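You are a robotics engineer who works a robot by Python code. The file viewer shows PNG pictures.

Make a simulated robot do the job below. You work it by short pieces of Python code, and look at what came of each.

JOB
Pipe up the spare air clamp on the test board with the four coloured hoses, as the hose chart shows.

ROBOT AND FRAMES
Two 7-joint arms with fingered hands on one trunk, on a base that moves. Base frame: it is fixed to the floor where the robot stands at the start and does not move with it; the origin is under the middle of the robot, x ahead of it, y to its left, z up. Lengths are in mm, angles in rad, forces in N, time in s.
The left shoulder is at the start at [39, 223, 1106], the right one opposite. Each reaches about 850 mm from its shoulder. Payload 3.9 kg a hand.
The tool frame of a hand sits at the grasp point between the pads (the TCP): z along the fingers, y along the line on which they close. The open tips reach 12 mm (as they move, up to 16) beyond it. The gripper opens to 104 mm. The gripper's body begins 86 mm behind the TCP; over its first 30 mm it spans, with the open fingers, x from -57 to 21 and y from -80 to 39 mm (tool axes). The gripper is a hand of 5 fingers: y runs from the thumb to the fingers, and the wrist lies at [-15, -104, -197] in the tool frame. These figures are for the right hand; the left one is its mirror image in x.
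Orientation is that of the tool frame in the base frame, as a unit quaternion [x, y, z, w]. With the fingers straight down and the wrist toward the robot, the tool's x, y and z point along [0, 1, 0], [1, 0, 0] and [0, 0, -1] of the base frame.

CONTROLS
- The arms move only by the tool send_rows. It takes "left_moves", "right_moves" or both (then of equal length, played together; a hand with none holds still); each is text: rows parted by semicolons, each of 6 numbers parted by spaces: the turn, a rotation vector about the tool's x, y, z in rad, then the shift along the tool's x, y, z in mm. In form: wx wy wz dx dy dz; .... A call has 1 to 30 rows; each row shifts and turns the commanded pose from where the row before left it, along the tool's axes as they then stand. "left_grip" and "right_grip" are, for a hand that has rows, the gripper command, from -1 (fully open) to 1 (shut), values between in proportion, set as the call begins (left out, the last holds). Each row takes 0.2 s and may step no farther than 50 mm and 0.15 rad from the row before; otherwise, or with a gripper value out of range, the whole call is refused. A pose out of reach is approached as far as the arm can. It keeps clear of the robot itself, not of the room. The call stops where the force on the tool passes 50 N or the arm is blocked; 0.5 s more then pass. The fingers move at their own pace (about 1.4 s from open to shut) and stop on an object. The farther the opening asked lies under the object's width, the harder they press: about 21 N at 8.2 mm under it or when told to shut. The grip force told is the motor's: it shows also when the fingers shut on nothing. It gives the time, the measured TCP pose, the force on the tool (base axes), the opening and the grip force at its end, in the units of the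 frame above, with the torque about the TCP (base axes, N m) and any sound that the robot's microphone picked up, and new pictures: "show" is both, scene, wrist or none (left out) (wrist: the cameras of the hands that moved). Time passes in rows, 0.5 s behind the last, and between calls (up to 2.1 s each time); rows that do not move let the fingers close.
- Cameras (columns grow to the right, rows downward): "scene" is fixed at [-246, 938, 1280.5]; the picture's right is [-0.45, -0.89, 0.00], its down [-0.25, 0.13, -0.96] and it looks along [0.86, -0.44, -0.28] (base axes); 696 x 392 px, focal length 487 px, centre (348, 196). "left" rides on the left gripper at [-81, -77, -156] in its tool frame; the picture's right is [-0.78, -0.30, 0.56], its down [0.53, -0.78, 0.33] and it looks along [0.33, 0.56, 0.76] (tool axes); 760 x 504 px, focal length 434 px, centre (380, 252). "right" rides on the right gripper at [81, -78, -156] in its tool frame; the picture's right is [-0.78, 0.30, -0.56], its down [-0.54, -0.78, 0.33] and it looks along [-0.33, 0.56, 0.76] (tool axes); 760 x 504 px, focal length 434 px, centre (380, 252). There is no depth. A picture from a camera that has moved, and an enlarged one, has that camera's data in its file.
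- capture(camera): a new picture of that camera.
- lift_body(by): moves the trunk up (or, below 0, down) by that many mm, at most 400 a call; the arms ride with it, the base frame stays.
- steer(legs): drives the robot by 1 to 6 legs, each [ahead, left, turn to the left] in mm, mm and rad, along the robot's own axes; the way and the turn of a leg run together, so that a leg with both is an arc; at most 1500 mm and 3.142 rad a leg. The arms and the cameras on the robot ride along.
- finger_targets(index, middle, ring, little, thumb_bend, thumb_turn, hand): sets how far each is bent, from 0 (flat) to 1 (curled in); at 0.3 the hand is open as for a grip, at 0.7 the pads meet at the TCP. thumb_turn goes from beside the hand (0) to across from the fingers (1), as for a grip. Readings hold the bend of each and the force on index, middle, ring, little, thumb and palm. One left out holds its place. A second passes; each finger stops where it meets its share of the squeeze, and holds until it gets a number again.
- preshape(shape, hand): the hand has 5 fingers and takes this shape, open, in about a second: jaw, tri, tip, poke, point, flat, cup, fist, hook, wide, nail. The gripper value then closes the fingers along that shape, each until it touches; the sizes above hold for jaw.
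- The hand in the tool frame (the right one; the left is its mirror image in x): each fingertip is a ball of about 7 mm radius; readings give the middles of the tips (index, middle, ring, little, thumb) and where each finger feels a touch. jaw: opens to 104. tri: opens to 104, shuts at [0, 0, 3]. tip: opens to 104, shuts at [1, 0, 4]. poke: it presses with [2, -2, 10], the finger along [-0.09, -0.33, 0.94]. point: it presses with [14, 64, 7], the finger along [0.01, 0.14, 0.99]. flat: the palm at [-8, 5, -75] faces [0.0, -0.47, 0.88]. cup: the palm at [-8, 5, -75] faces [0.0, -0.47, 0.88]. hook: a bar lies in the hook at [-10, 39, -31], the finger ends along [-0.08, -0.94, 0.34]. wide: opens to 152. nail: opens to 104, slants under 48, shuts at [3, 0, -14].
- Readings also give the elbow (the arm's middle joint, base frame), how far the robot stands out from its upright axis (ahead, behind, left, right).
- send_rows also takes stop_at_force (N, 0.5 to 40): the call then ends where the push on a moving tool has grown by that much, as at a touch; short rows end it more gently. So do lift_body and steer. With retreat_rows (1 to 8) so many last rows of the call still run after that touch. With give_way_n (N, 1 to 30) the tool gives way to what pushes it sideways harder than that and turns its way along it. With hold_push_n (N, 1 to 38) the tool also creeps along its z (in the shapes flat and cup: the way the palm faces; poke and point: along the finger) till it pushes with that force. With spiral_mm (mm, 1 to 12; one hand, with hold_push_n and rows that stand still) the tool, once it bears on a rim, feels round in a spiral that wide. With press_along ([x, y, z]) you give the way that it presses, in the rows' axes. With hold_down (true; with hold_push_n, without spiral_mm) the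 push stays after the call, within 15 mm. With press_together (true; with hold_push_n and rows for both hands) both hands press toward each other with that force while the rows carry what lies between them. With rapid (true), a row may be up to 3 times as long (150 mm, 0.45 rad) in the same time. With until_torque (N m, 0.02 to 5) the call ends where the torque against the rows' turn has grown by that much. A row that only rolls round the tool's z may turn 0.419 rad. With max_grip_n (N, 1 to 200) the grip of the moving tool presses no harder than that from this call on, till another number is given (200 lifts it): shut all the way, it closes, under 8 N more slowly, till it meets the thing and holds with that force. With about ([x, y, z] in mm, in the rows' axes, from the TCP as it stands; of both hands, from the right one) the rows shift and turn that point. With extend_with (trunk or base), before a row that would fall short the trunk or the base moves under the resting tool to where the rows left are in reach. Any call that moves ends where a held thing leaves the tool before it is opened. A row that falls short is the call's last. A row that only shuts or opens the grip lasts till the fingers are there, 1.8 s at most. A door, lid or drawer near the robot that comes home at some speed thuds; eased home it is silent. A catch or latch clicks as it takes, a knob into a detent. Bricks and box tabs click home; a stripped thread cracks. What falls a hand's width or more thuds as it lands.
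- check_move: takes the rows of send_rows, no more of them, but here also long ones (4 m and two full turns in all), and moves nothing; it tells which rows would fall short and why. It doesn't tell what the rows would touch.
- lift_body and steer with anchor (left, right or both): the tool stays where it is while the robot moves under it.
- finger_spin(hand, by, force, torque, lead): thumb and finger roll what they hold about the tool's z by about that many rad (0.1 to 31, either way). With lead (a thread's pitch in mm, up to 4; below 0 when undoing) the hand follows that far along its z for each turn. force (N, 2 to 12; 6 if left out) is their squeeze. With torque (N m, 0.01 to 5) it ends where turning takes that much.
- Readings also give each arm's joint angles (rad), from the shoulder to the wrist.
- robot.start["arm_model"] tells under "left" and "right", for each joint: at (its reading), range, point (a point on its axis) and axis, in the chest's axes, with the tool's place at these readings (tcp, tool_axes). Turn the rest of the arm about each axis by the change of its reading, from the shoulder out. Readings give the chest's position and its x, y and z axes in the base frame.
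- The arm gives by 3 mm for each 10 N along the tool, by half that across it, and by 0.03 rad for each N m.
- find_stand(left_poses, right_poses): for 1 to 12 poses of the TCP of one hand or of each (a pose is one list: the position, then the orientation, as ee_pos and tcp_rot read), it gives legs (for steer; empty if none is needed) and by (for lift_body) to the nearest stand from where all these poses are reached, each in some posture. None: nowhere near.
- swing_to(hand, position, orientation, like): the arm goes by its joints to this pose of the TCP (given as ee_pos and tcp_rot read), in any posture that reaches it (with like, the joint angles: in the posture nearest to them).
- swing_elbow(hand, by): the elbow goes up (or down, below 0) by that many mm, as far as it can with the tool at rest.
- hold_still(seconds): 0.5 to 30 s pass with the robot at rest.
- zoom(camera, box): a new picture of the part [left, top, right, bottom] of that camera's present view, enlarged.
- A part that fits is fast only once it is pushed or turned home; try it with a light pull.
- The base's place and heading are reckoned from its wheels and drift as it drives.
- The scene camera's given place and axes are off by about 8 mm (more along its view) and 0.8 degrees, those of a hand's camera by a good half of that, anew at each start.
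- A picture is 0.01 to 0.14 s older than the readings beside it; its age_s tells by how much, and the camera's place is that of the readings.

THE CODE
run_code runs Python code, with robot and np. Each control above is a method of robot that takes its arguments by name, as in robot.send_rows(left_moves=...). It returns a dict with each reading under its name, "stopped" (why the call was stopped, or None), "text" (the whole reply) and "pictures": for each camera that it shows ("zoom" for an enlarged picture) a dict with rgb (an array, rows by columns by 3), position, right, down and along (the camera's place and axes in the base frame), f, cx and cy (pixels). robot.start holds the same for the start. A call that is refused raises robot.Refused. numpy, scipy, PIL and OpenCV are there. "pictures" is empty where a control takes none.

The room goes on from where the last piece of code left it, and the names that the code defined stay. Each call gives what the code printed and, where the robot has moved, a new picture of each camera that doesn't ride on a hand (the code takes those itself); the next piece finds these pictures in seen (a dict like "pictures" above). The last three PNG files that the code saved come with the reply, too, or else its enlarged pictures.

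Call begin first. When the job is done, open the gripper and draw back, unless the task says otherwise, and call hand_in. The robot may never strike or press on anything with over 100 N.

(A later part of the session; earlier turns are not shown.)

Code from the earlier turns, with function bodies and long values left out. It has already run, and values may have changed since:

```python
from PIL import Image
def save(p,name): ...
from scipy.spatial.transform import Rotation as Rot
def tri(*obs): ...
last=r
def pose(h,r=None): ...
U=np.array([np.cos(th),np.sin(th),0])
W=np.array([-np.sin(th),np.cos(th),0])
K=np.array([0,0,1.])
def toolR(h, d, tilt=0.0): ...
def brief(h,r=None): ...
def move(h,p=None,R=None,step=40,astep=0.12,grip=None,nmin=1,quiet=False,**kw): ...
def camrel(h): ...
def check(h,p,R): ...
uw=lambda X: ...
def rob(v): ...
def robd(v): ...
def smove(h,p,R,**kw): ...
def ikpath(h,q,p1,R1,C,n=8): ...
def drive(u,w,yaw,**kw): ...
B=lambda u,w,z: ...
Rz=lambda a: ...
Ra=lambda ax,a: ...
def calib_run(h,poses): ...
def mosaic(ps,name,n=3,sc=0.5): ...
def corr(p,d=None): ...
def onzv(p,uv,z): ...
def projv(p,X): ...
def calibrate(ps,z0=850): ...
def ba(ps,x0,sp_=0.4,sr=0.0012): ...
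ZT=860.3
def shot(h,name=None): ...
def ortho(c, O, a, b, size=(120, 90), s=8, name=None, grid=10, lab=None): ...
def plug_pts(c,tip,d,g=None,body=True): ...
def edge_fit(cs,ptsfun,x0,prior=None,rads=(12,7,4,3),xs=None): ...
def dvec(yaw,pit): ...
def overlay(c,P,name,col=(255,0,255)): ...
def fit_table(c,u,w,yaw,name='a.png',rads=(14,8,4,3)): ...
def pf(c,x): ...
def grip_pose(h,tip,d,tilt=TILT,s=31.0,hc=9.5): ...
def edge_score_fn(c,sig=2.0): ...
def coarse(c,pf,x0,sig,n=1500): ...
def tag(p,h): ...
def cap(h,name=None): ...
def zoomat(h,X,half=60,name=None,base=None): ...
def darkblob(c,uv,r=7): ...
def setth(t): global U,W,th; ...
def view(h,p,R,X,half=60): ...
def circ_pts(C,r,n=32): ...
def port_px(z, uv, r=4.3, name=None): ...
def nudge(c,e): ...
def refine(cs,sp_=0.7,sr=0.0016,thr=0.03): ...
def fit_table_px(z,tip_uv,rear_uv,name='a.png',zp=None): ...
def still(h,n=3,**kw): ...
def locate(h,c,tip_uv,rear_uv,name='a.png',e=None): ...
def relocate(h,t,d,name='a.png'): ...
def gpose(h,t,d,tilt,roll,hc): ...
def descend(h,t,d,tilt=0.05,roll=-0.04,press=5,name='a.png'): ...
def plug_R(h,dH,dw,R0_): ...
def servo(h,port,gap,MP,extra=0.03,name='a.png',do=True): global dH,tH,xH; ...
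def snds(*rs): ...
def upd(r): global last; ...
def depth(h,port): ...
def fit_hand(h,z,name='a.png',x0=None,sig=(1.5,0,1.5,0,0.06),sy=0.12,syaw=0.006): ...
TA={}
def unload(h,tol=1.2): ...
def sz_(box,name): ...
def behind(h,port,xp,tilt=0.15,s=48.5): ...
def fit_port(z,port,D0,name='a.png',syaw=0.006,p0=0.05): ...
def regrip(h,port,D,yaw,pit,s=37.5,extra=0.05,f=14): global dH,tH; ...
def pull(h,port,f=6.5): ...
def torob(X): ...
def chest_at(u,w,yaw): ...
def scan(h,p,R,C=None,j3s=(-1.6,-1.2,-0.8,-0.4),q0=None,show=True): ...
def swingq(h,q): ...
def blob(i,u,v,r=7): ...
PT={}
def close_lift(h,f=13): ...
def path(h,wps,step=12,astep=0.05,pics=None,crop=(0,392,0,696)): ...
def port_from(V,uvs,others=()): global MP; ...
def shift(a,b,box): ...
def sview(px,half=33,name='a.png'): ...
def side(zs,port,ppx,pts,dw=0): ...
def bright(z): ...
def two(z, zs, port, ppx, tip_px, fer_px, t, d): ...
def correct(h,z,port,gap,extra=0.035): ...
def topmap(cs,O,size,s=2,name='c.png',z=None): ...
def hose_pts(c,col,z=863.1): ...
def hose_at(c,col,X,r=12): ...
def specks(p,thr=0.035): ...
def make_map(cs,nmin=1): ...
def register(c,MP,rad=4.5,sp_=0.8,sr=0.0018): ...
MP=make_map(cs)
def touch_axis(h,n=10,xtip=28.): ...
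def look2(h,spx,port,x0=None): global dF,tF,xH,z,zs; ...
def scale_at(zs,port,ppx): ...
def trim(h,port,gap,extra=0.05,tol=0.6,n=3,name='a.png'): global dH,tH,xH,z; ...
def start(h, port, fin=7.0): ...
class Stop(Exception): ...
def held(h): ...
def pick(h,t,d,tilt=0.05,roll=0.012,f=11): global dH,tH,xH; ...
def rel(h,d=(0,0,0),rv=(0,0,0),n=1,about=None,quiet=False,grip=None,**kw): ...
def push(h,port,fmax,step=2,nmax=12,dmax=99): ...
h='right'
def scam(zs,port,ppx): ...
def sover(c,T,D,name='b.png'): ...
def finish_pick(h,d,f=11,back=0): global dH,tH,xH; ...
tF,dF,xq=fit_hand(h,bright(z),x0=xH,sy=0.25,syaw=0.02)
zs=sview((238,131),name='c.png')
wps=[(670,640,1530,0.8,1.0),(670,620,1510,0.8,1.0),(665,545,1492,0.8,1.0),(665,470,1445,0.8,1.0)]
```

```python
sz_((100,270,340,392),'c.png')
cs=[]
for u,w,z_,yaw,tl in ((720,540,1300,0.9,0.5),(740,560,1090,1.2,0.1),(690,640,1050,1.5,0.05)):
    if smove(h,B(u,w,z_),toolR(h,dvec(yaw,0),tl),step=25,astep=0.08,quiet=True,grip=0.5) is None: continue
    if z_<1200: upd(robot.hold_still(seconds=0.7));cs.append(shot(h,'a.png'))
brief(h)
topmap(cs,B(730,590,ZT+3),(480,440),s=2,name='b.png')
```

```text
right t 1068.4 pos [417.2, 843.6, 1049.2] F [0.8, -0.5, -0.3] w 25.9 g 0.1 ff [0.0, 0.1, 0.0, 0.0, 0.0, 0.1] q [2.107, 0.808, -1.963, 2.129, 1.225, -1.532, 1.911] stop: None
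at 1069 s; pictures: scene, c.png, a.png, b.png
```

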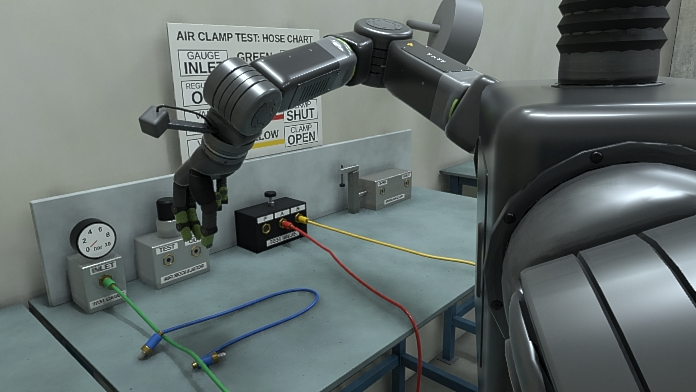

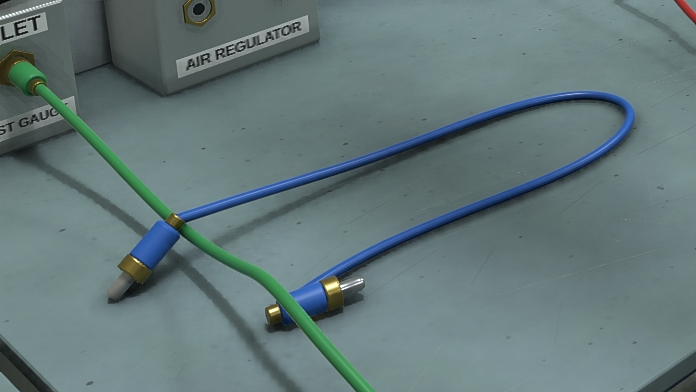

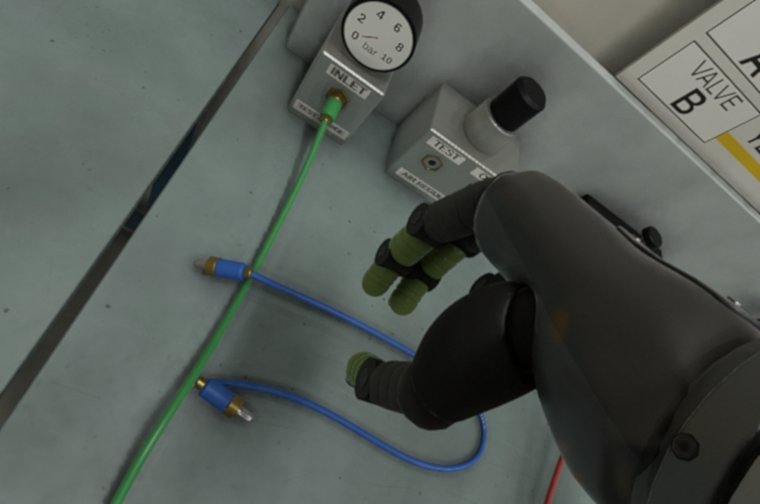

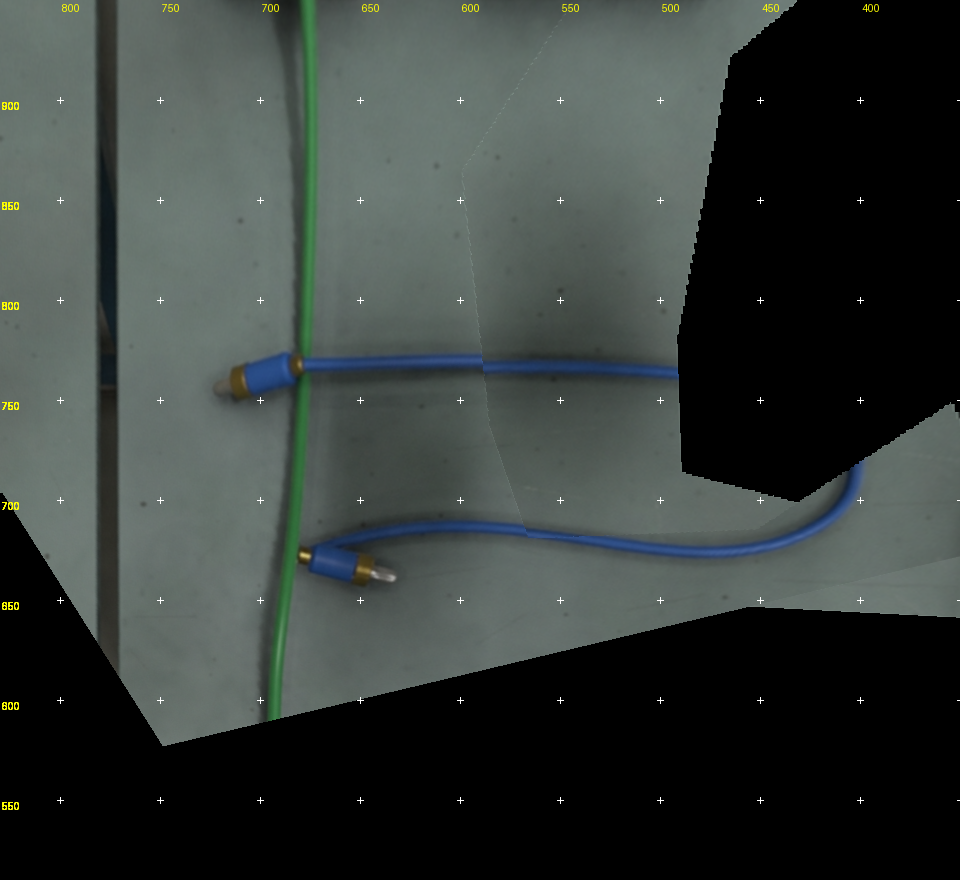

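```python
X0=B(760,700,878)
z1=zoomat(h,X0,45,'a.png')
V=view(h,B(765,690,960),toolR(h,dvec(1.85,0),-0.35),X0,60);z2=V[1];save(z2,'b.png');brief(h)
```

```text
right t 1075.0 pos [466.7, 917.4, 958.3] F [0.7, 0.0, 0.2] w 25.9 g 0.1 ff [0.0, 0.0, 0.1, 0.1, 0.0, 0.0] q [1.888, 0.501, -2.1, 1.705, 1.068, -1.382, 1.435] stop: None
at 1075 s; pictures: scene, a.png, b.png
```

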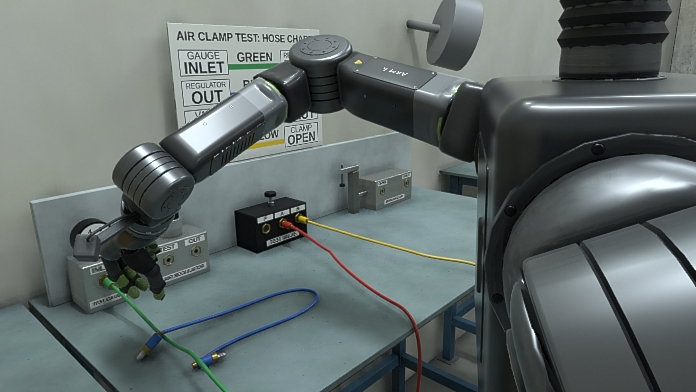

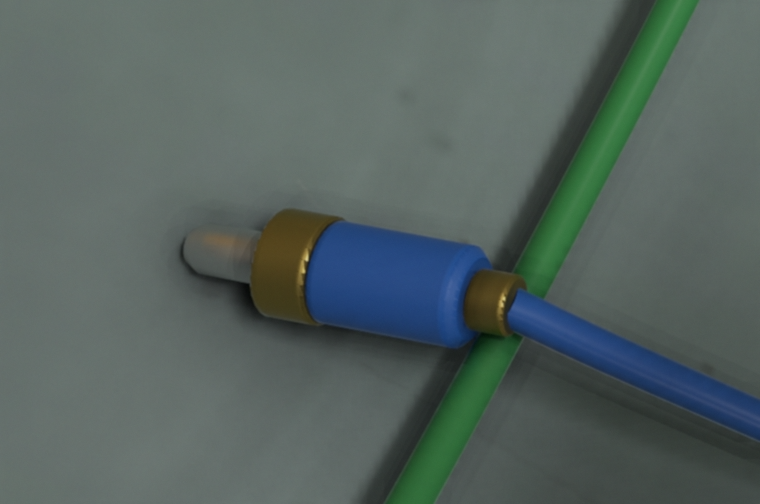

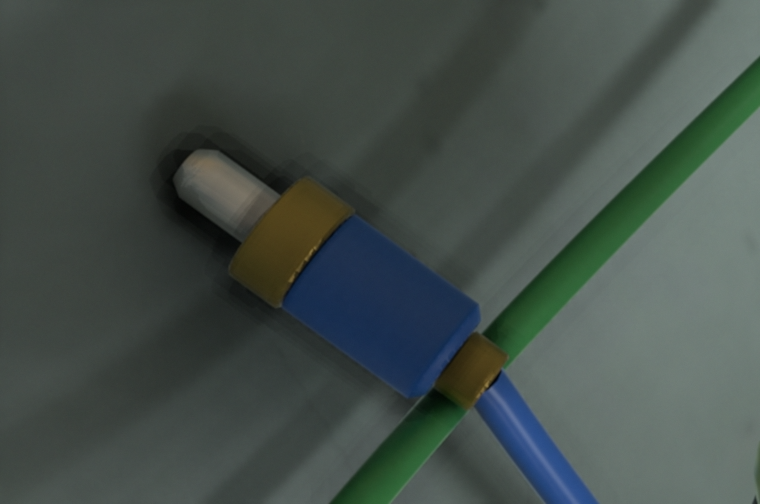

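```python
T,e1=tri((z1,189,250),(z2,184,166));F_,e2=tri((z1,512,306),(z2,488,384));print(uw(T),e1,uw(F_),e2,np.linalg.norm(T-F_))
def fit3(cs,T,D,name='a.png',zt=None):
    x0=[*uw(T),np.arctan2(D@W,D@U),np.arcsin(D[2])]
    pf=lambda c,x: plug_pts(c,B(*x[:3]),dvec(x[3],x[4]))
    x,m=edge_fit([bright(c) for c in cs],pf,x0,rads=(10,6,4,3),xs=[1,1,1,.03,.03],prior=(None if zt is None else lambda x:[(x[2]-zt)/0.1]))
    if name: Image.fromarray(np.hstack([np.array(overlay(bright(c),pf(c,x)[0],None)) for c in cs])).save(name)
    print('fit3',x,m);return B(*x[:3]),dvec(x[3],x[4])
D=(T-F_)/np.linalg.norm(T-F_);t,d=fit3([z1,z2],T,D)
Rg=toolR(h,d,0.05);pg=t-d*26-Rg@np.array([0,-0.8,2.8]);print(uw(pg),check(h,pg,Rg))
```

```text
[752.866 722.62  864.762] [0.5, 0.5] [755.4   681.617 890.128] [0.7, 0.7] 48.28104154270275
fit3 [752.942 722.411 864.401   1.635  -0.519] 0.16855058207602275
[755.107 701.199 879.798] every row is in reach
right fingertips at the last pose, as now bent (base frame): [[471.0, 937.0, 873.0], [478.0, 923.0, 881.0], [448.0, 923.0, 941.0], [450.0, 916.0, 952.0], [437.0, 913.0, 878.0]]
at 1078 s; pictures: scene, a.png
```

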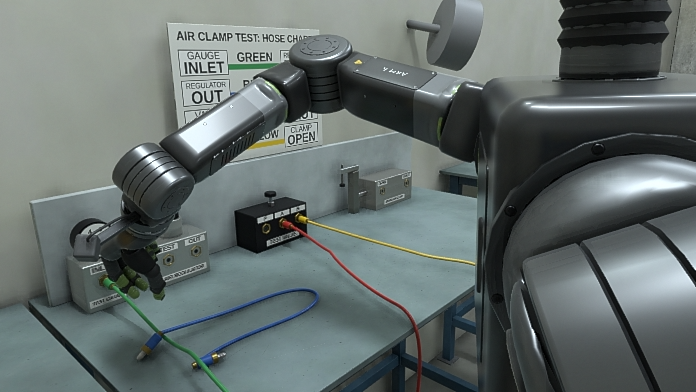

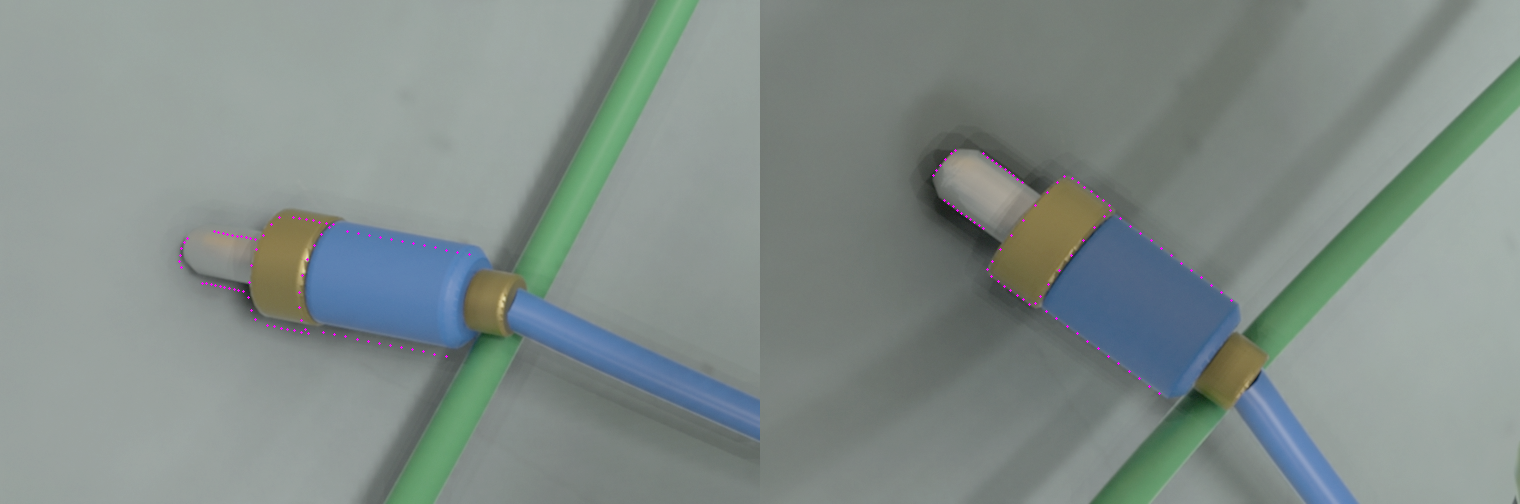

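```python
smove(h,pg-Rg[:,2]*45,Rg,step=10,astep=0.05,quiet=True);move(h,pg-Rg[:,2]*22,Rg,step=6,quiet=True);upd(robot.hold_still(seconds=0.7))
z3=zoomat(h,t-d*22,65);t,d=fit3([z3],t,d,zt=863.4)
Rg=toolR(h,d,0.05);pg=t-d*27-Rg@np.array([0,-1.0,2.6])
rel(h,pg-z3['tp'],Rot.from_matrix(Rg@z3['tR'].T).as_rotvec(),n=8,stop_at_force=3);upd(robot.hold_still(seconds=0.7))
z3=zoomat(h,t-d*22,65);t,d=fit3([z3],t,d,zt=863.4,name='b.png');print('plug in tool',z3['tR'].T@(t-d*27-z3['tp']),z3['tR'].T@d,last['right_finger forces'])
sz_((100,300,230,375),'c.png')
```

```text
fit3 [753.397 721.889 863.37    1.578  -0.619] 0.22853428742106444
right t 1088.4 pos [756.2 699.5 881.3] F [0.4 0.2 0.2] w 25.9 ff [0.0, 0.0, 0.1, 0.1, 0.0] 
fit3 [752.559 723.491 863.446   1.633  -0.532] 0.24304037377136836
plug in tool [ 1.482 -1.802  3.342] [ 0.998 -0.049 -0.033] [0.0, 0.0, 0.0, 0.0, 0.1, 0.0]
at 1091 s; pictures: scene, a.png, b.png, c.png
```

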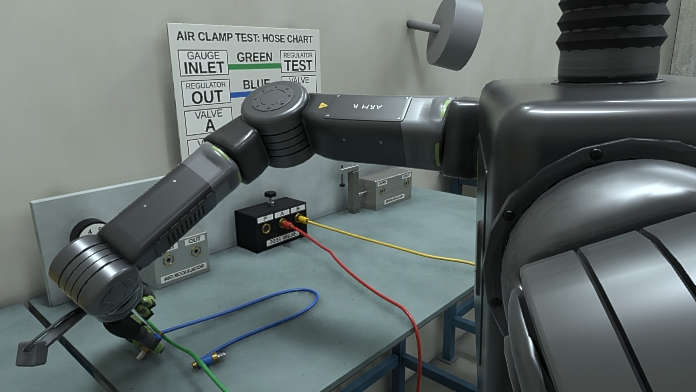

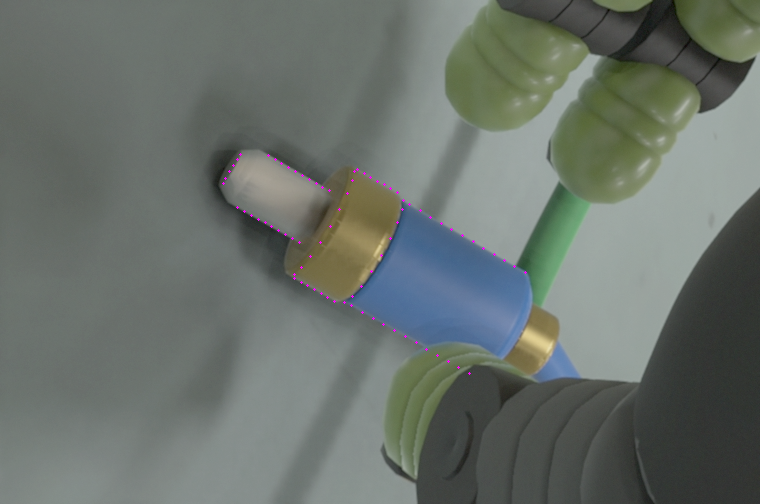

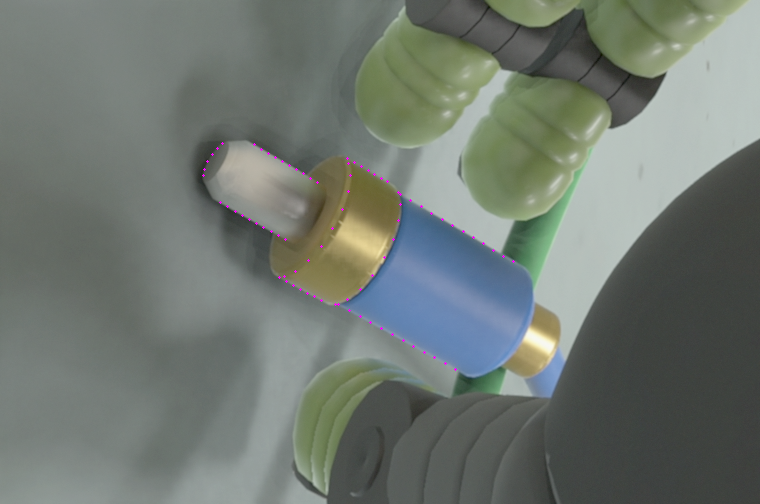

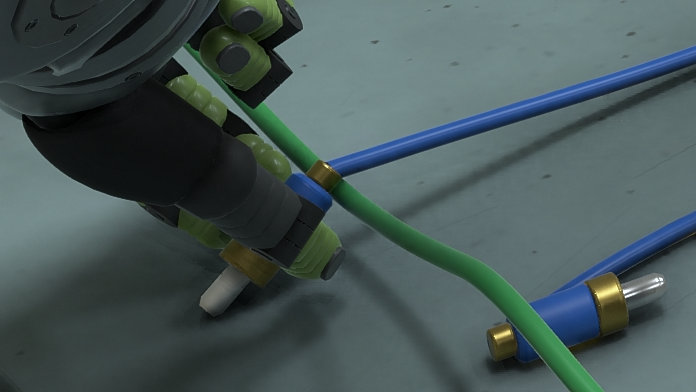

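```python
Rg=toolR(h,d,0.02);pg=t-d*29-Rg@np.array([0,-1.0,2.0])
rel(h,pg-z3['tp'],Rot.from_matrix(Rg@z3['tR'].T).as_rotvec(),n=3,stop_at_force=3)
still(h,6,grip=1,max_grip_n=7);still(h,3,grip=1,max_grip_n=11);print(last['right_fingertips'])
rel(h,K*14,n=4);held(h)
TA[h]=touch_axis(h,n=4,xtip=29.5)
c=shot(h);z=zoomat(h,pose(h)[0]+d*12,65,None,c)
tH,dH,xH=fit_hand(h,bright(z),x0=[-1.5,-2,3,0,0.02],sy=0.25,syaw=0.012)
```

```text
right t 1094.0 pos [754.4 699.2 879.2] F [0.4 0.1 0.4] w 25.9 ff [0.0, 0.1, 0.0, 0.0, 0.0] 
right t 1096.3 pos [754.4 699.3 879.3] Fm [-0.   0.2 -0. ] w 10.9 ff [3.2, 3.2, 0.0, 0.1, 6.3] [[8.3, 5.5, 4.7], [-9.4, 5.5, 4.3], None, None, [-0.2, -9.4, 3.8]] 
right t 1097.0 pos [754.4 699.3 879.4] Fm [0.3 0.2 0.2] w 9.3 ff [5.0, 5.1, 0.0, 0.1, 9.9] [[9.0, 5.7, 5.2], [-8.6, 7.3, 4.7], None, None, [-0.4, -9.3, 4.7]] 
[[8.9, 11.2, 4.3], [-8.1, 10.8, 3.8], [-24.9, -4.7, -65.5], [-37.8, -6.0, -70.9], [-0.4, -14.0, 3.1]]
right t 1098.2 pos [754.7 699.5 895.1] F [-0.2 -0.7  0.9] w 9.1 ff [4.8, 5.1, 0.0, 0.1, 9.9] 
touch [[8.8, 6.2, 4.8], [-8.7, 6.3, 5.4], [0.2, -9.0, 4.0]] y -1.42 yaw -0.019 pen 0.15 z 4.7
in hand [-3.892 -1.999  4.706 -0.043 -0.   ] score 0.59 med 0.24 tip [27.079 -3.328  4.7  ]
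at 1100 s; pictures: scene, a.png
```

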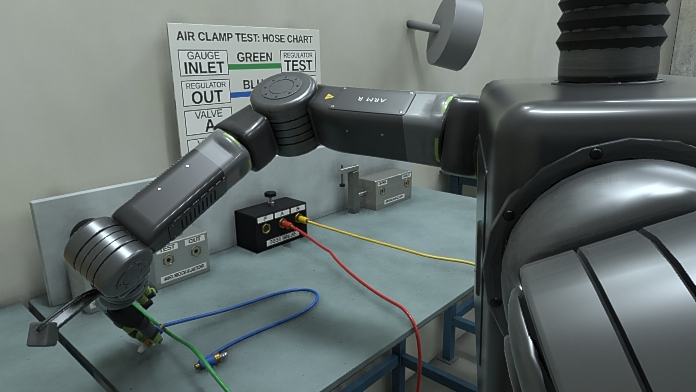

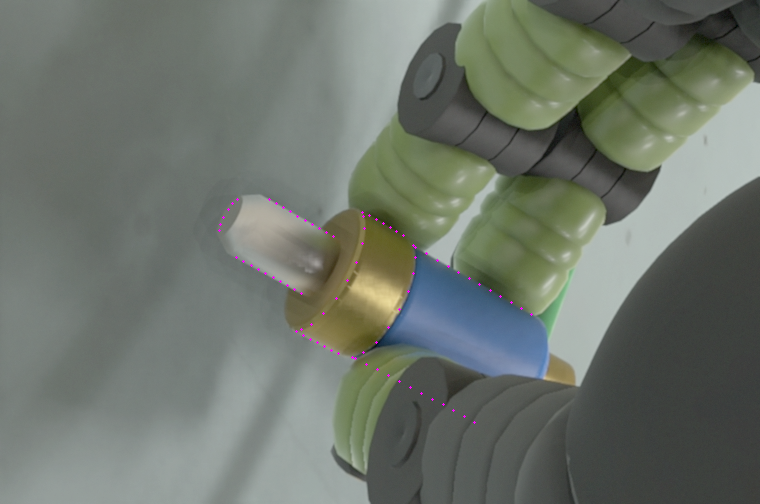

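```python
def setdown(h,u,w,yaw,tilt=0.03):
    R=toolR(h,dvec(yaw,0),tilt)
    r=smove(h,B(u,w,881),R,step=10,astep=0.06,quiet=True);held(h)
    rel(h,-K*11,n=8,stop_at_force=2.5);still(h,4,grip=0.5);rel(h,K*30,n=4,quiet=True)
move(h,B(757,690,925),toolR(h,dvec(1.6,0),-0.2),step=10,astep=0.08,quiet=True,grip=1,max_grip_n=8);held(h)
move(h,B(790,615,920),toolR(h,dvec(1.4,0),0.03),step=16,astep=0.08,quiet=True);held(h)
setdown(h,825,580,1.2)
upd(robot.hold_still(seconds=0.6));c=shot(h,'a.png')
```

```text
NEW stopped in row 8 (right hand) the force on the tool changed by as much as was asked; the commanded pose now lies on the row's line, as far along as the tool got
right t 1108.2 pos [826.3 580.1 873.3] F [1.  0.3 1.4] w 10.2 ff [4.0, 4.7, 0.0, 0.0, 8.1] stopped in row 8 (right hand): the force on the tool changed by as much as was asked; the commanded pose now lies on the row's line, as far along as the tool got
right t 1110.1 pos [826.1 580.1 872.8] Fm [ 0.1 -0.2  0.8] w 25.0 ff [0.0, 0.0, 0.0, 0.1, 0.3] None
at 1112 s; pictures: scene, a.png
```

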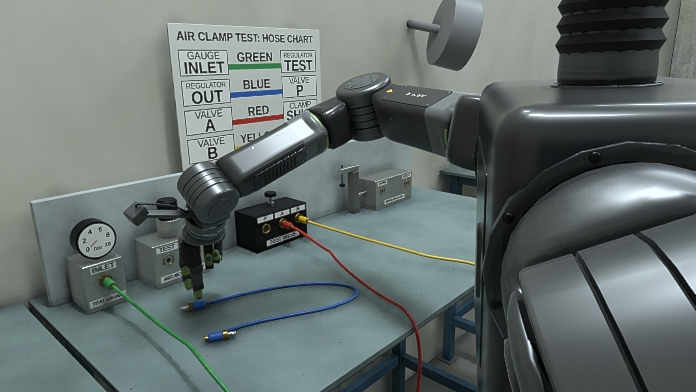

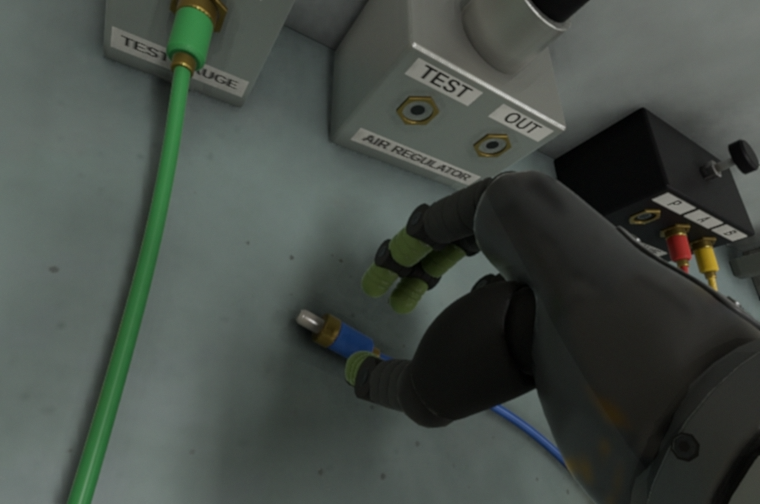

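```python
t,d=locate(h,c,(298,315),(372,350),name='b.png')
z=pick(h,t,d)
```

```text
plug [836.122 607.289   1.218   0.078  -0.006] score 0.8 med 0.46
plug [835.139 607.976   1.221   0.081   0.008] score 0.82 med 0.46
correct [-1.465  1.204 -5.012] [0.    0.002 0.   ]
right t 1116.7 pos [824.9 579.8 877.1] F [-0.1  0.6 -0.4] w 24.9 ff [0.0, 0.1, 0.0, 0.1, 0.1] 
  NEW stopped in row 11 (right hand) the force on the tool changed by as much as was asked; the commanded pose now lies on the row's line, as far along as the tool got
right t 1119.5 pos [825.8 581.5 873.3] F [-0.2  0.3  1.7] w 24.3 ff [0.0, 2.5, 0.1, 0.0, 0.0] stopped in row 11 (right hand): the force on the tool changed by as much as was asked; the commanded pose now lies on the row's line, as far along as the tool got
[None, [-14.3, 18.3, 11.2], None, None, None] [[9.3, 20.6, 3.8], [-8.7, 20.1, 4.9], [-24.6, -7.0, -55.5], [-37.7, -8.8, -62.4], [0.5, -21.0, 2.9]]
right t 1120.4 pos [826.  580.6 872.4] Fm [ 0.3 -0.1  3.3] w 24.2 ff [0.0, 2.0, 0.1, 0.2, 0.0] [None, [-12.6, 18.6, 12.0], None, None, None] 
  press 3.11 [0.0, 3.3, 0.0, 0.0, 0.0, 0.1]
  press 5.29 [0.0, 4.7, 0.0, 0.0, 0.0, 0.0]
  press 6.92 [0.1, 6.9, 0.1, 0.0, 0.0, 0.1]
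right t 1126.5 pos [826.5 581.1 872.1] Fm [ 1.6 -0.4  6.2] w 10.0 ff [7.1, 6.0, 0.0, 0.1, 6.8] [[7.2, 9.9, 7.5], [-10.9, 10.2, 6.9], None, None, [0.1, -8.1, 2.6]] 
right t 1127.4 pos [826.4 580.7 871.8] Fm [ 1.8 -0.3  5.8] w 10.7 ff [8.8, 6.7, 0.0, 0.1, 11.2] [[8.1, 9.3, 7.1], [-10.4, 9.3, 4.9], None, None, [1.2, -7.5, 3.4]] 
right t 1129.6 pos [827.3 580.2 877.9] Fm [-0.   0.2 -0.2] w 10.2 ff [5.4, 4.9, 0.1, 0.0, 10.1] [[8.9, 7.5, 4.3], [-8.4, 7.5, 3.1], None, None, [-1.0, -7.7, 3.0]] 
[[8.6, 12.1, 4.0], [-8.7, 12.7, 2.6], [-24.5, -4.6, -66.1], [-37.3, -5.3, -69.6], [0.0, -13.3, 3.0]]
touch [[9.0, 7.3, 3.9], [-9.0, 8.1, 3.1], [0.2, -7.3, 3.1]] y 0.16 yaw -0.056 pen 0.01 z 3.4
in hand [-1.571 -1.248  1.967 -0.101  0.013] score 0.67 med 0.18 tip [29.267 -4.384  2.375]
in hand [-1.978 -0.883  2.659 -0.097  0.022] score 0.68 med 0.25 tip [28.868 -3.891  3.342]
at 1133 s; pictures: scene, b.png, a.png
```

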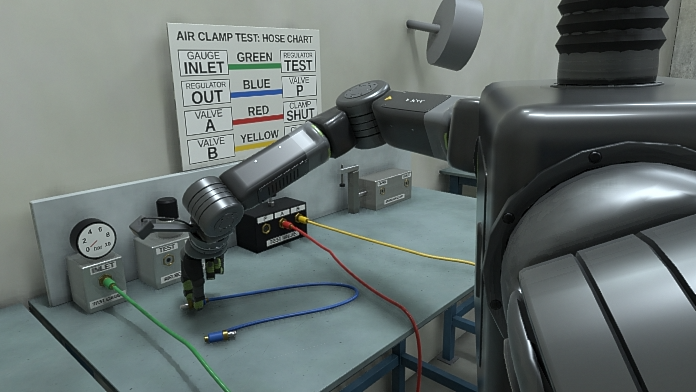

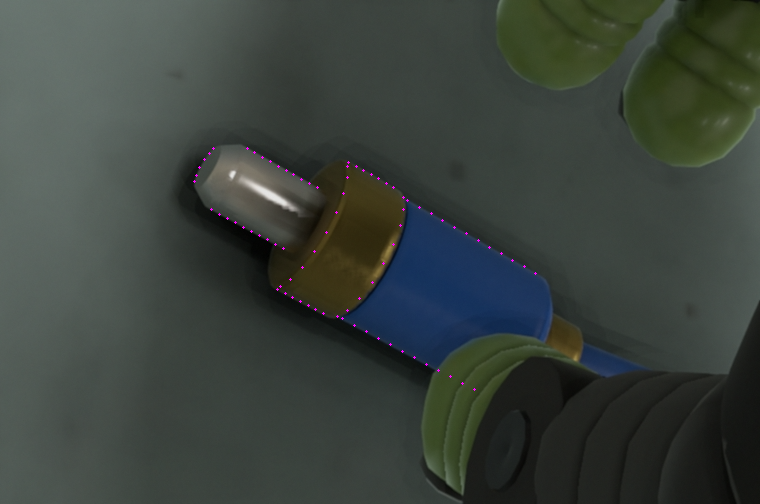

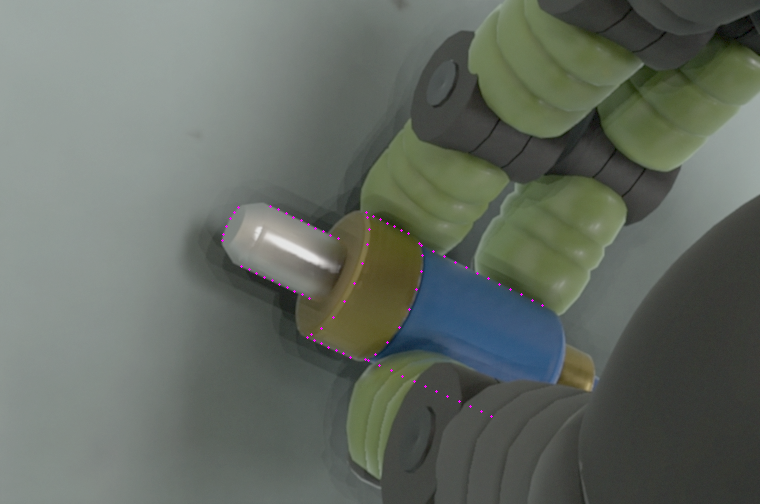

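```python
port=PT['P']
path(h,[(840,530,960,0.9,0.12),(865,410,1010,0.4,0.15),(885,325,960,0.08,0.1)],step=18,astep=0.08,crop=(0,392,50,500),pics='c.png');print(last['right_touch'])
held(h)
Rn=plug_R(h,dH,dvec(0,0.06),pose(h)[1]);pn=port-U*22-Rn@tH
smove(h,pn,Rn,step=8,astep=0.04)
TA[h]=touch_axis(h,n=3,xtip=29.0)
look2(h,(275,231),port)
```

```text
right t 1139.8 pos [710.6, 618.7, 957.0] F [-0.3, 0.1, -1.4] w 11.0 g 11.1 ff [5.3, 4.7, 0.1, 0.0, 9.8, 0.0] q [1.775, 1.103, -1.958, 1.328, 1.136, -1.698, 2.264] stop: None
[[9.5, 6.8, 3.5], [-10.3, 7.8, 3.0], None, None, [-1.1, -8.2, 2.1]]
right t 1142.3 pos [727.7, 624.5, 917.4] F [-0.9, 0.6, -0.3] w 10.9 g 10.6 ff [5.0, 5.0, 0.1, 0.1, 10.0, 0.0] q [1.641, 0.976, -1.929, 1.063, 1.222, -1.662, 2.321] stop: None
touch [[9.1, 6.4, 4.2], [-9.1, 8.1, 3.0], [0.3, -7.6, 3.0]] y -0.27 yaw -0.115 pen -0.08 z 3.4
reg 28 of 75 [-0.5 -0.5 -1.1  0.8 -0.7  0.2] med 0.12
in hand [-1.901 -0.794  4.078 -0.11  -0.029] score 0.64 med 0.23 tip [28.898 -4.204  3.179]
one-view tip [-22.62    1.055   1.359] dir [0.993 0.016 0.114] tilt 0.085
at 1146 s; pictures: scene, c.png, b.png, a.png
```

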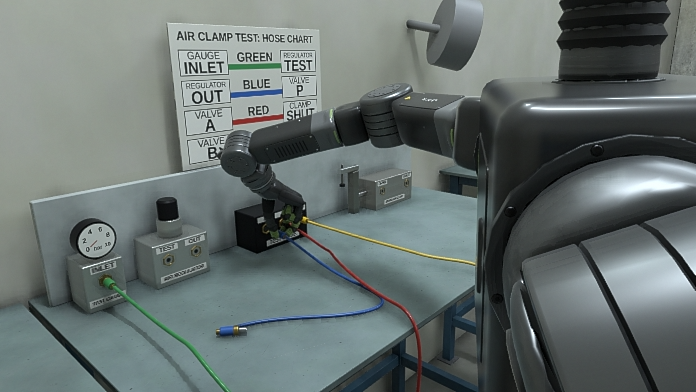

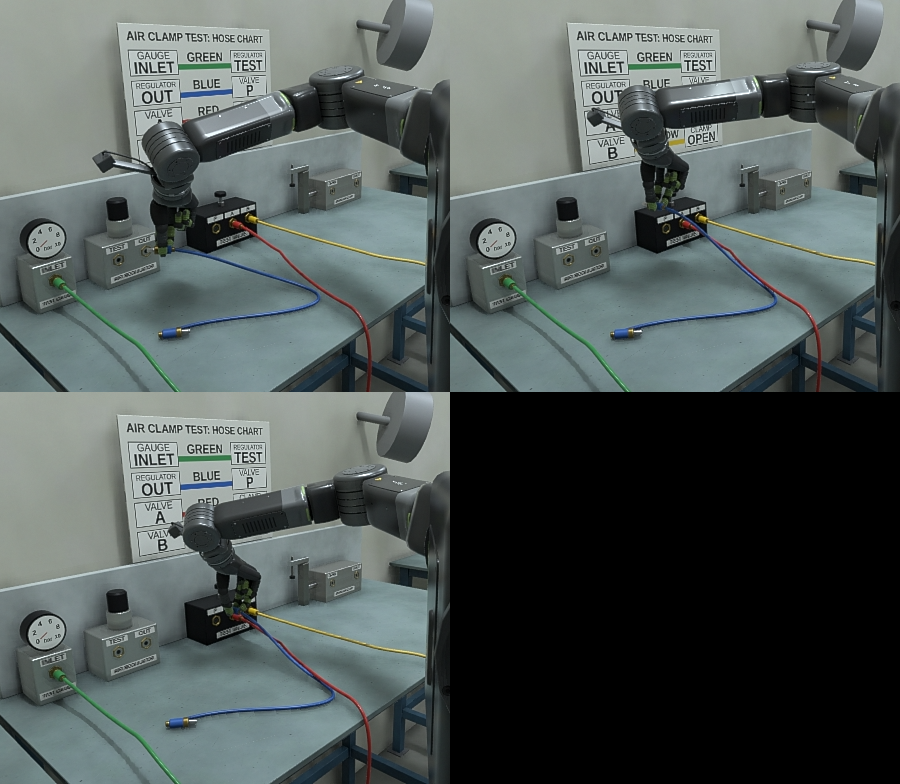

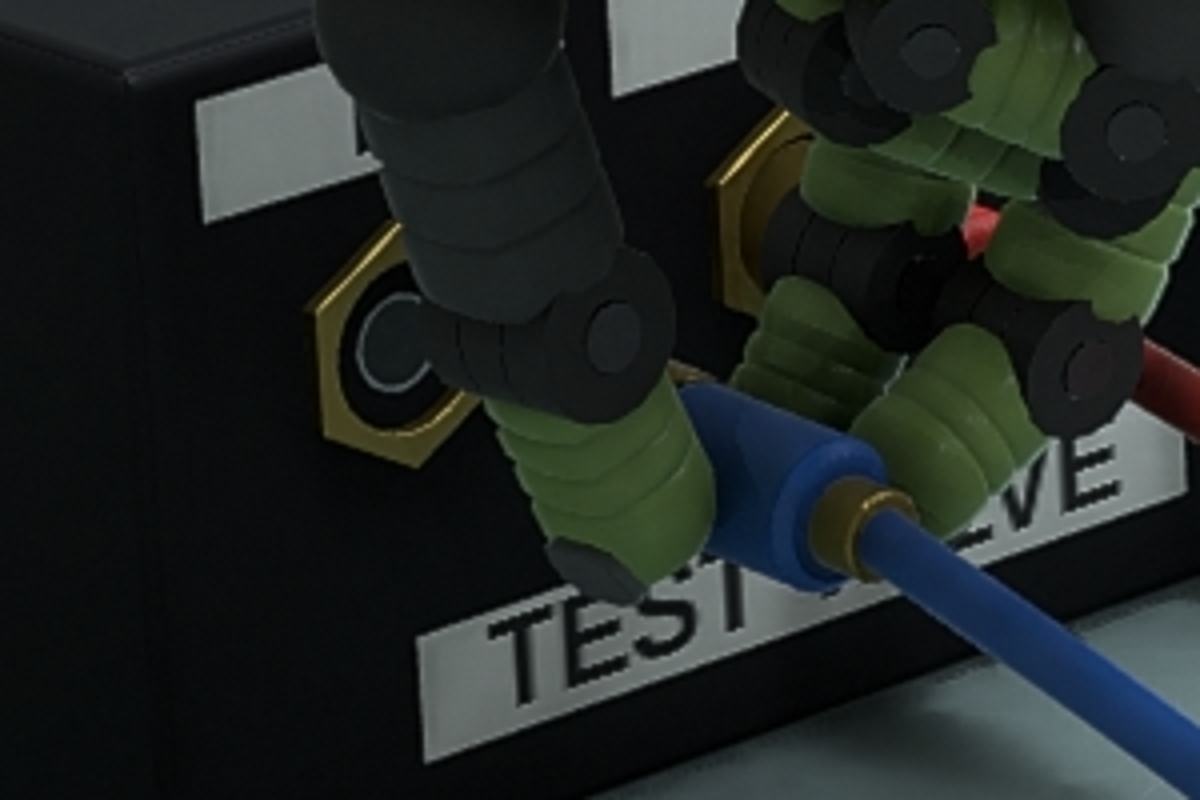

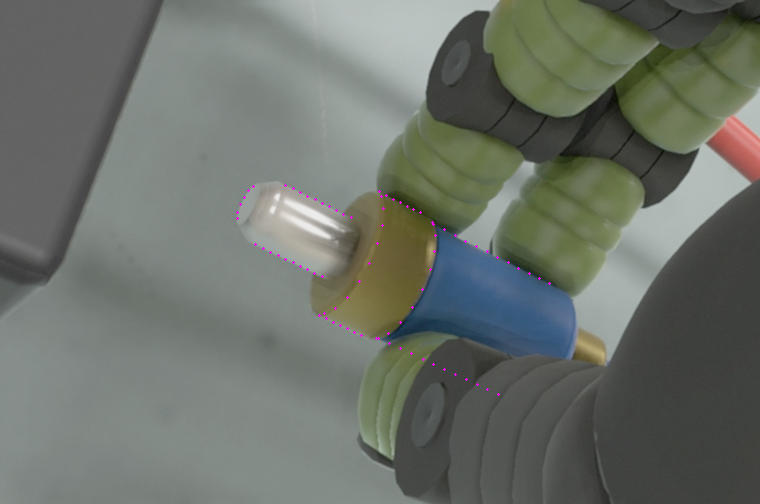

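```python
sc=scam(zs,port,(398,342));b=dict(sc);b['rgb']=np.clip((sc['rgb']/255.)**0.6*280,0,255).astype('u1')
sover(b,z['tp']+z['tR']@tF,z['tR']@dF,'a.png')
t2,d2=two(z,zs,port,(398,342),(545,393),(886,534),tF,dF)
sover(b,z['tp']+z['tR']@t2,z['tR']@d2,'b.png')
```

```text
ferrule px [869. 556.] tip px [539. 387.]
two-view tip [-22.804   0.777   0.719] dir [ 0.999 -0.025  0.023] tool [28.688 -3.901  3.799] [ 0.996 -0.069  0.062]
ferrule px [858. 525.] tip px [543. 393.]
at 1146 s; pictures: a.png, b.png
```

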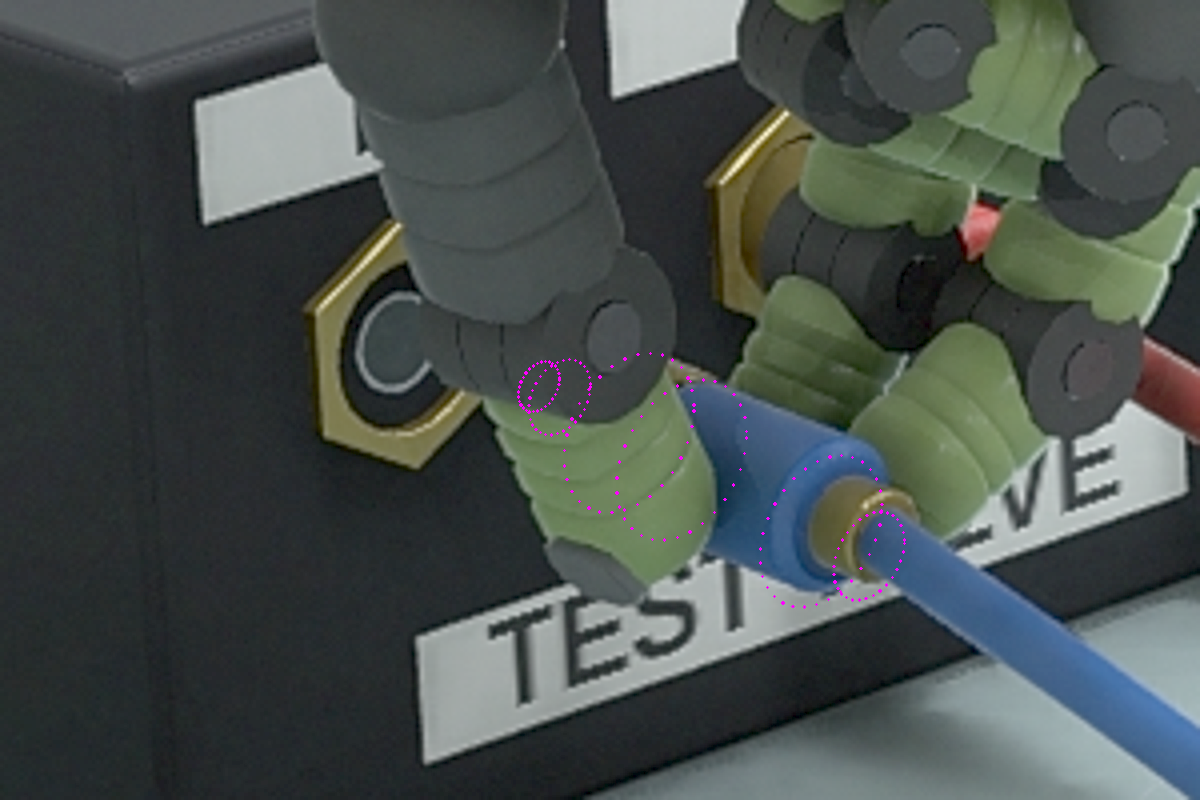

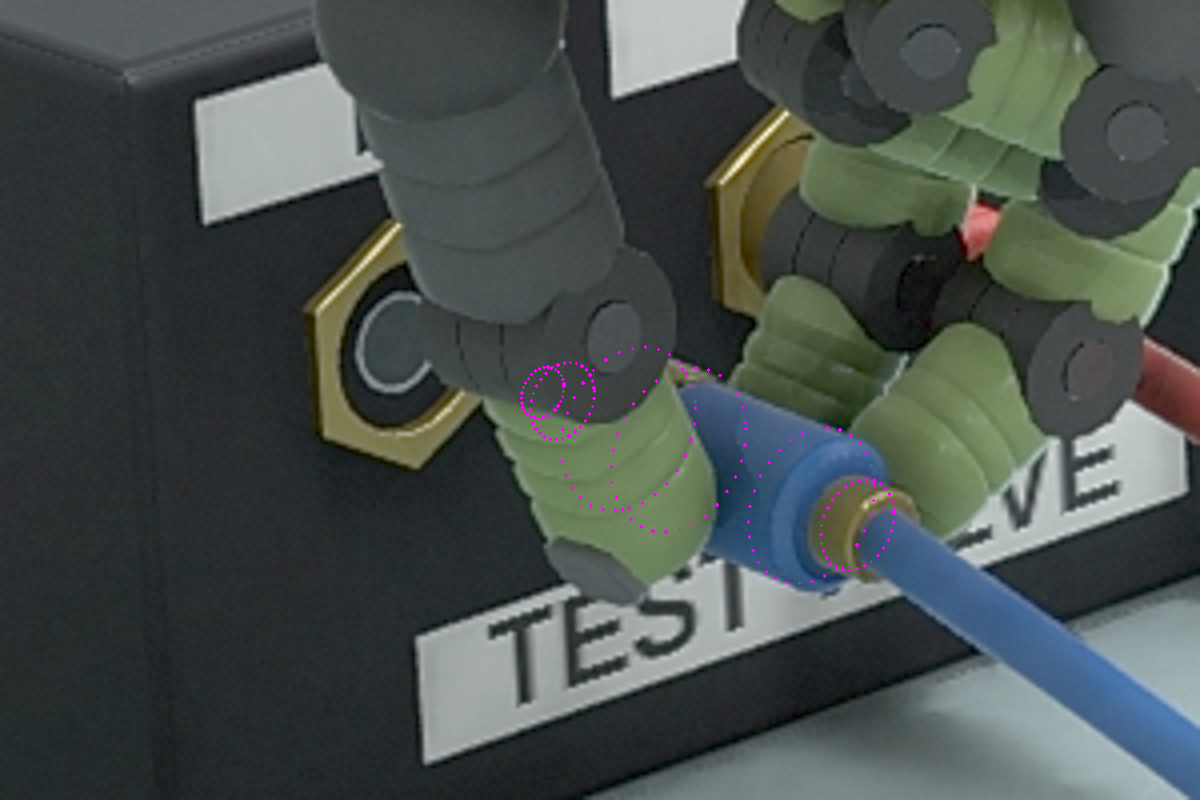

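```python
rel(h,K*22,n=3,quiet=True);rel(h,(0,0,0),K*0.38,n=5,about=tF,quiet=True)
look2(h,(272,222),port);print(last['right_touch'])
sc=scam(zs,port,(398+3*23.76,342+9*23.76));b=dict(sc);b['rgb']=np.clip((sc['rgb']/255.)**0.6*280,0,255).astype('u1')
sover(b,z['tp']+z['tR']@t2,z['tR']@d2,'b.png')
```

```text
reg 30 of 68 [ 1.3 -0.9 -1.3  0.4 -0.4  0.1] med 0.16
in hand [-3.044 -0.4    4.279 -0.108 -0.001] score 0.56 med 0.22 tip [27.775 -3.743  4.243]
one-view tip [-23.055  -0.054  21.706] dir [0.922 0.379 0.081] tilt 0.073
[[8.9, 6.0, 4.3], [-10.0, 8.1, 3.0], None, None, [0.7, -7.7, 3.0]]
ferrule px [1043.  459.] tip px [604. 388.]
at 1150 s; pictures: scene, a.png, b.png
```

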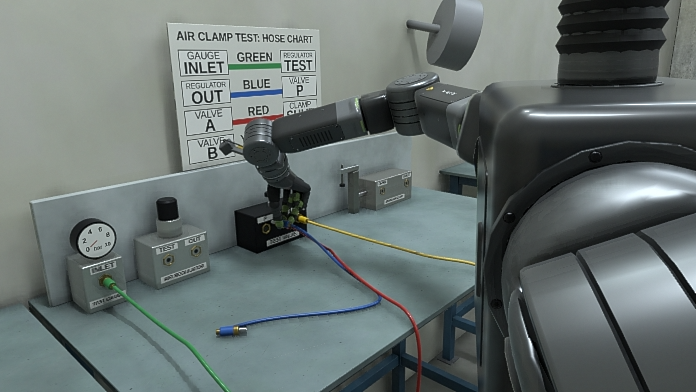

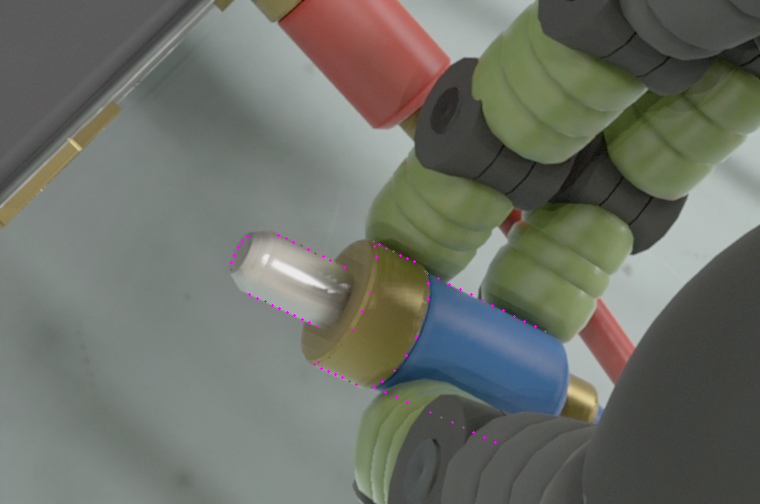

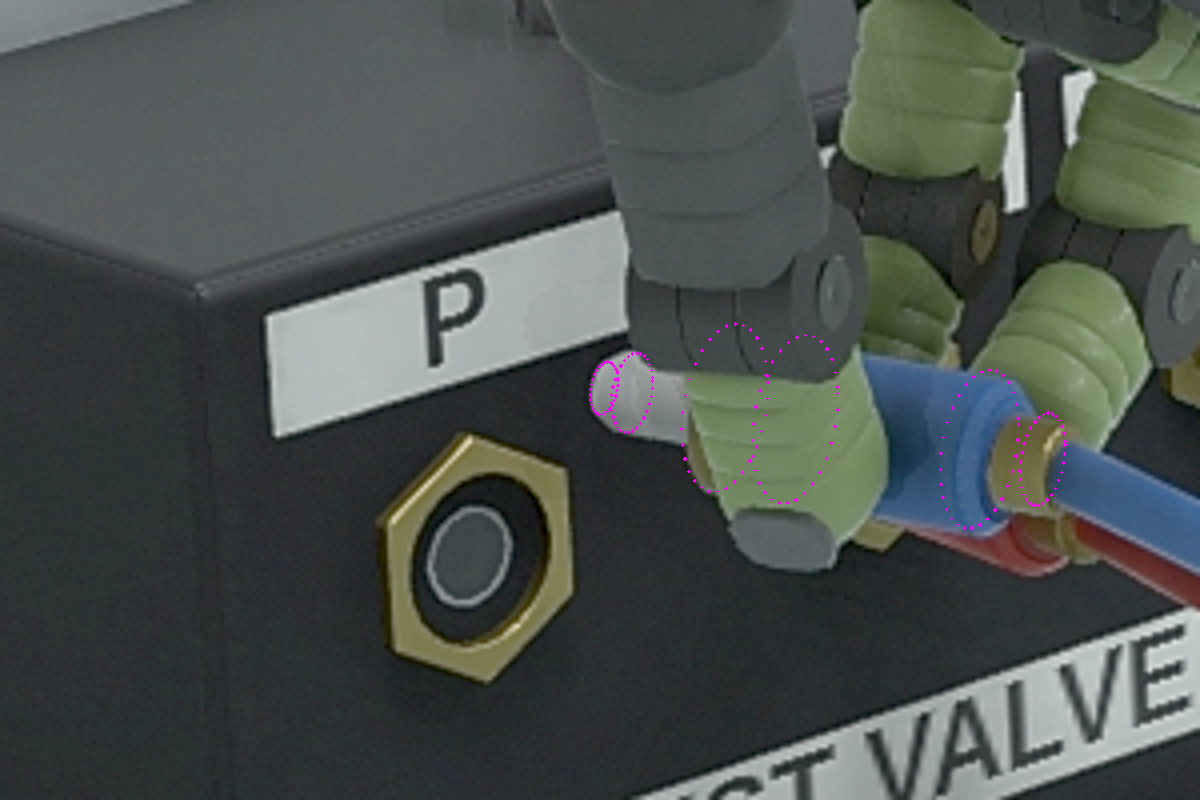

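```python
tH=np.array([28.5,-3.85,3.95]);dH=np.array([0.996,-0.087,0.04]);dH/=np.linalg.norm(dH)
rel(h,(0,0,0),-K*0.38,n=5,about=tH,quiet=True);rel(h,-K*22,n=3,quiet=True)
upd(robot.hold_still(seconds=0.5));c=shot(h);z=nudge(c,register(c,MP))
correct(h,z,port,5,extra=0.05);trim(h,port,5);held(h)
rel(h,U*3,n=2,quiet=True)
ok=start(h,port);print(ok,last['right_touch'])
zs=sview((275,231),name='b.png')
```

```text
reg 26 of 83 [ 0.1  0.   0.6  2.5 -0.3  0. ] med 0.1
err [17.667 -0.411 -0.401] rv [-0.    -0.011  0.006]
right t 1155.4 pos [920.  322.5 916.6] F [-0.3 -0.4 -1.1] w 10.0 ff [5.4, 4.4, 0.0, 0.0, 9.8] 
reg 22 of 76 [-0.3 -0.9 -0.2 -0.7  0.1 -1.8] med 0.15
   trim err [ 0.2 -0.2  0.7] dir [ 0.999 -0.005  0.051]
reg 20 of 69 [-0.2 -1.3 -0.1  0.2 -0.9 -0.7] med 0.15
   trim err [-0.   0.6 -0.4] dir [ 0.999 -0.006  0.049]
reg 18 of 71 [ 0.3 -0.9 -0.6 -0.4 -0.5 -1.4] med 0.12
   trim err [ 0.  -0.2 -0.4] dir [ 0.999 -0.006  0.051]
  depth 0.4 F [ 0.3  0.2 -0.4] ff [5.6, 4.8, 0.1, 0.0, 10.3] 
  depth 1.1 F [-0.3  0.2 -0.1] ff [5.6, 4.9, 0.0, 0.0, 10.5] 
  depth 1.7 F [-1.1  0.  -0.2] ff [5.9, 4.2, 0.1, 0.1, 10.0] 
  depth 3.6 F [-2.3 -0.4 -0.3] ff [6.0, 4.3, 0.1, 0.1, 10.0] 
  depth 5.3 F [-3.1  0.  -0.8] ff [5.7, 4.7, 0.0, 0.0, 10.2] 
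True [[8.6, 6.4, 3.9], [-9.6, 7.7, 3.3], None, None, [-0.9, -8.2, 3.3]]
at 1167 s; pictures: scene, b.png
```

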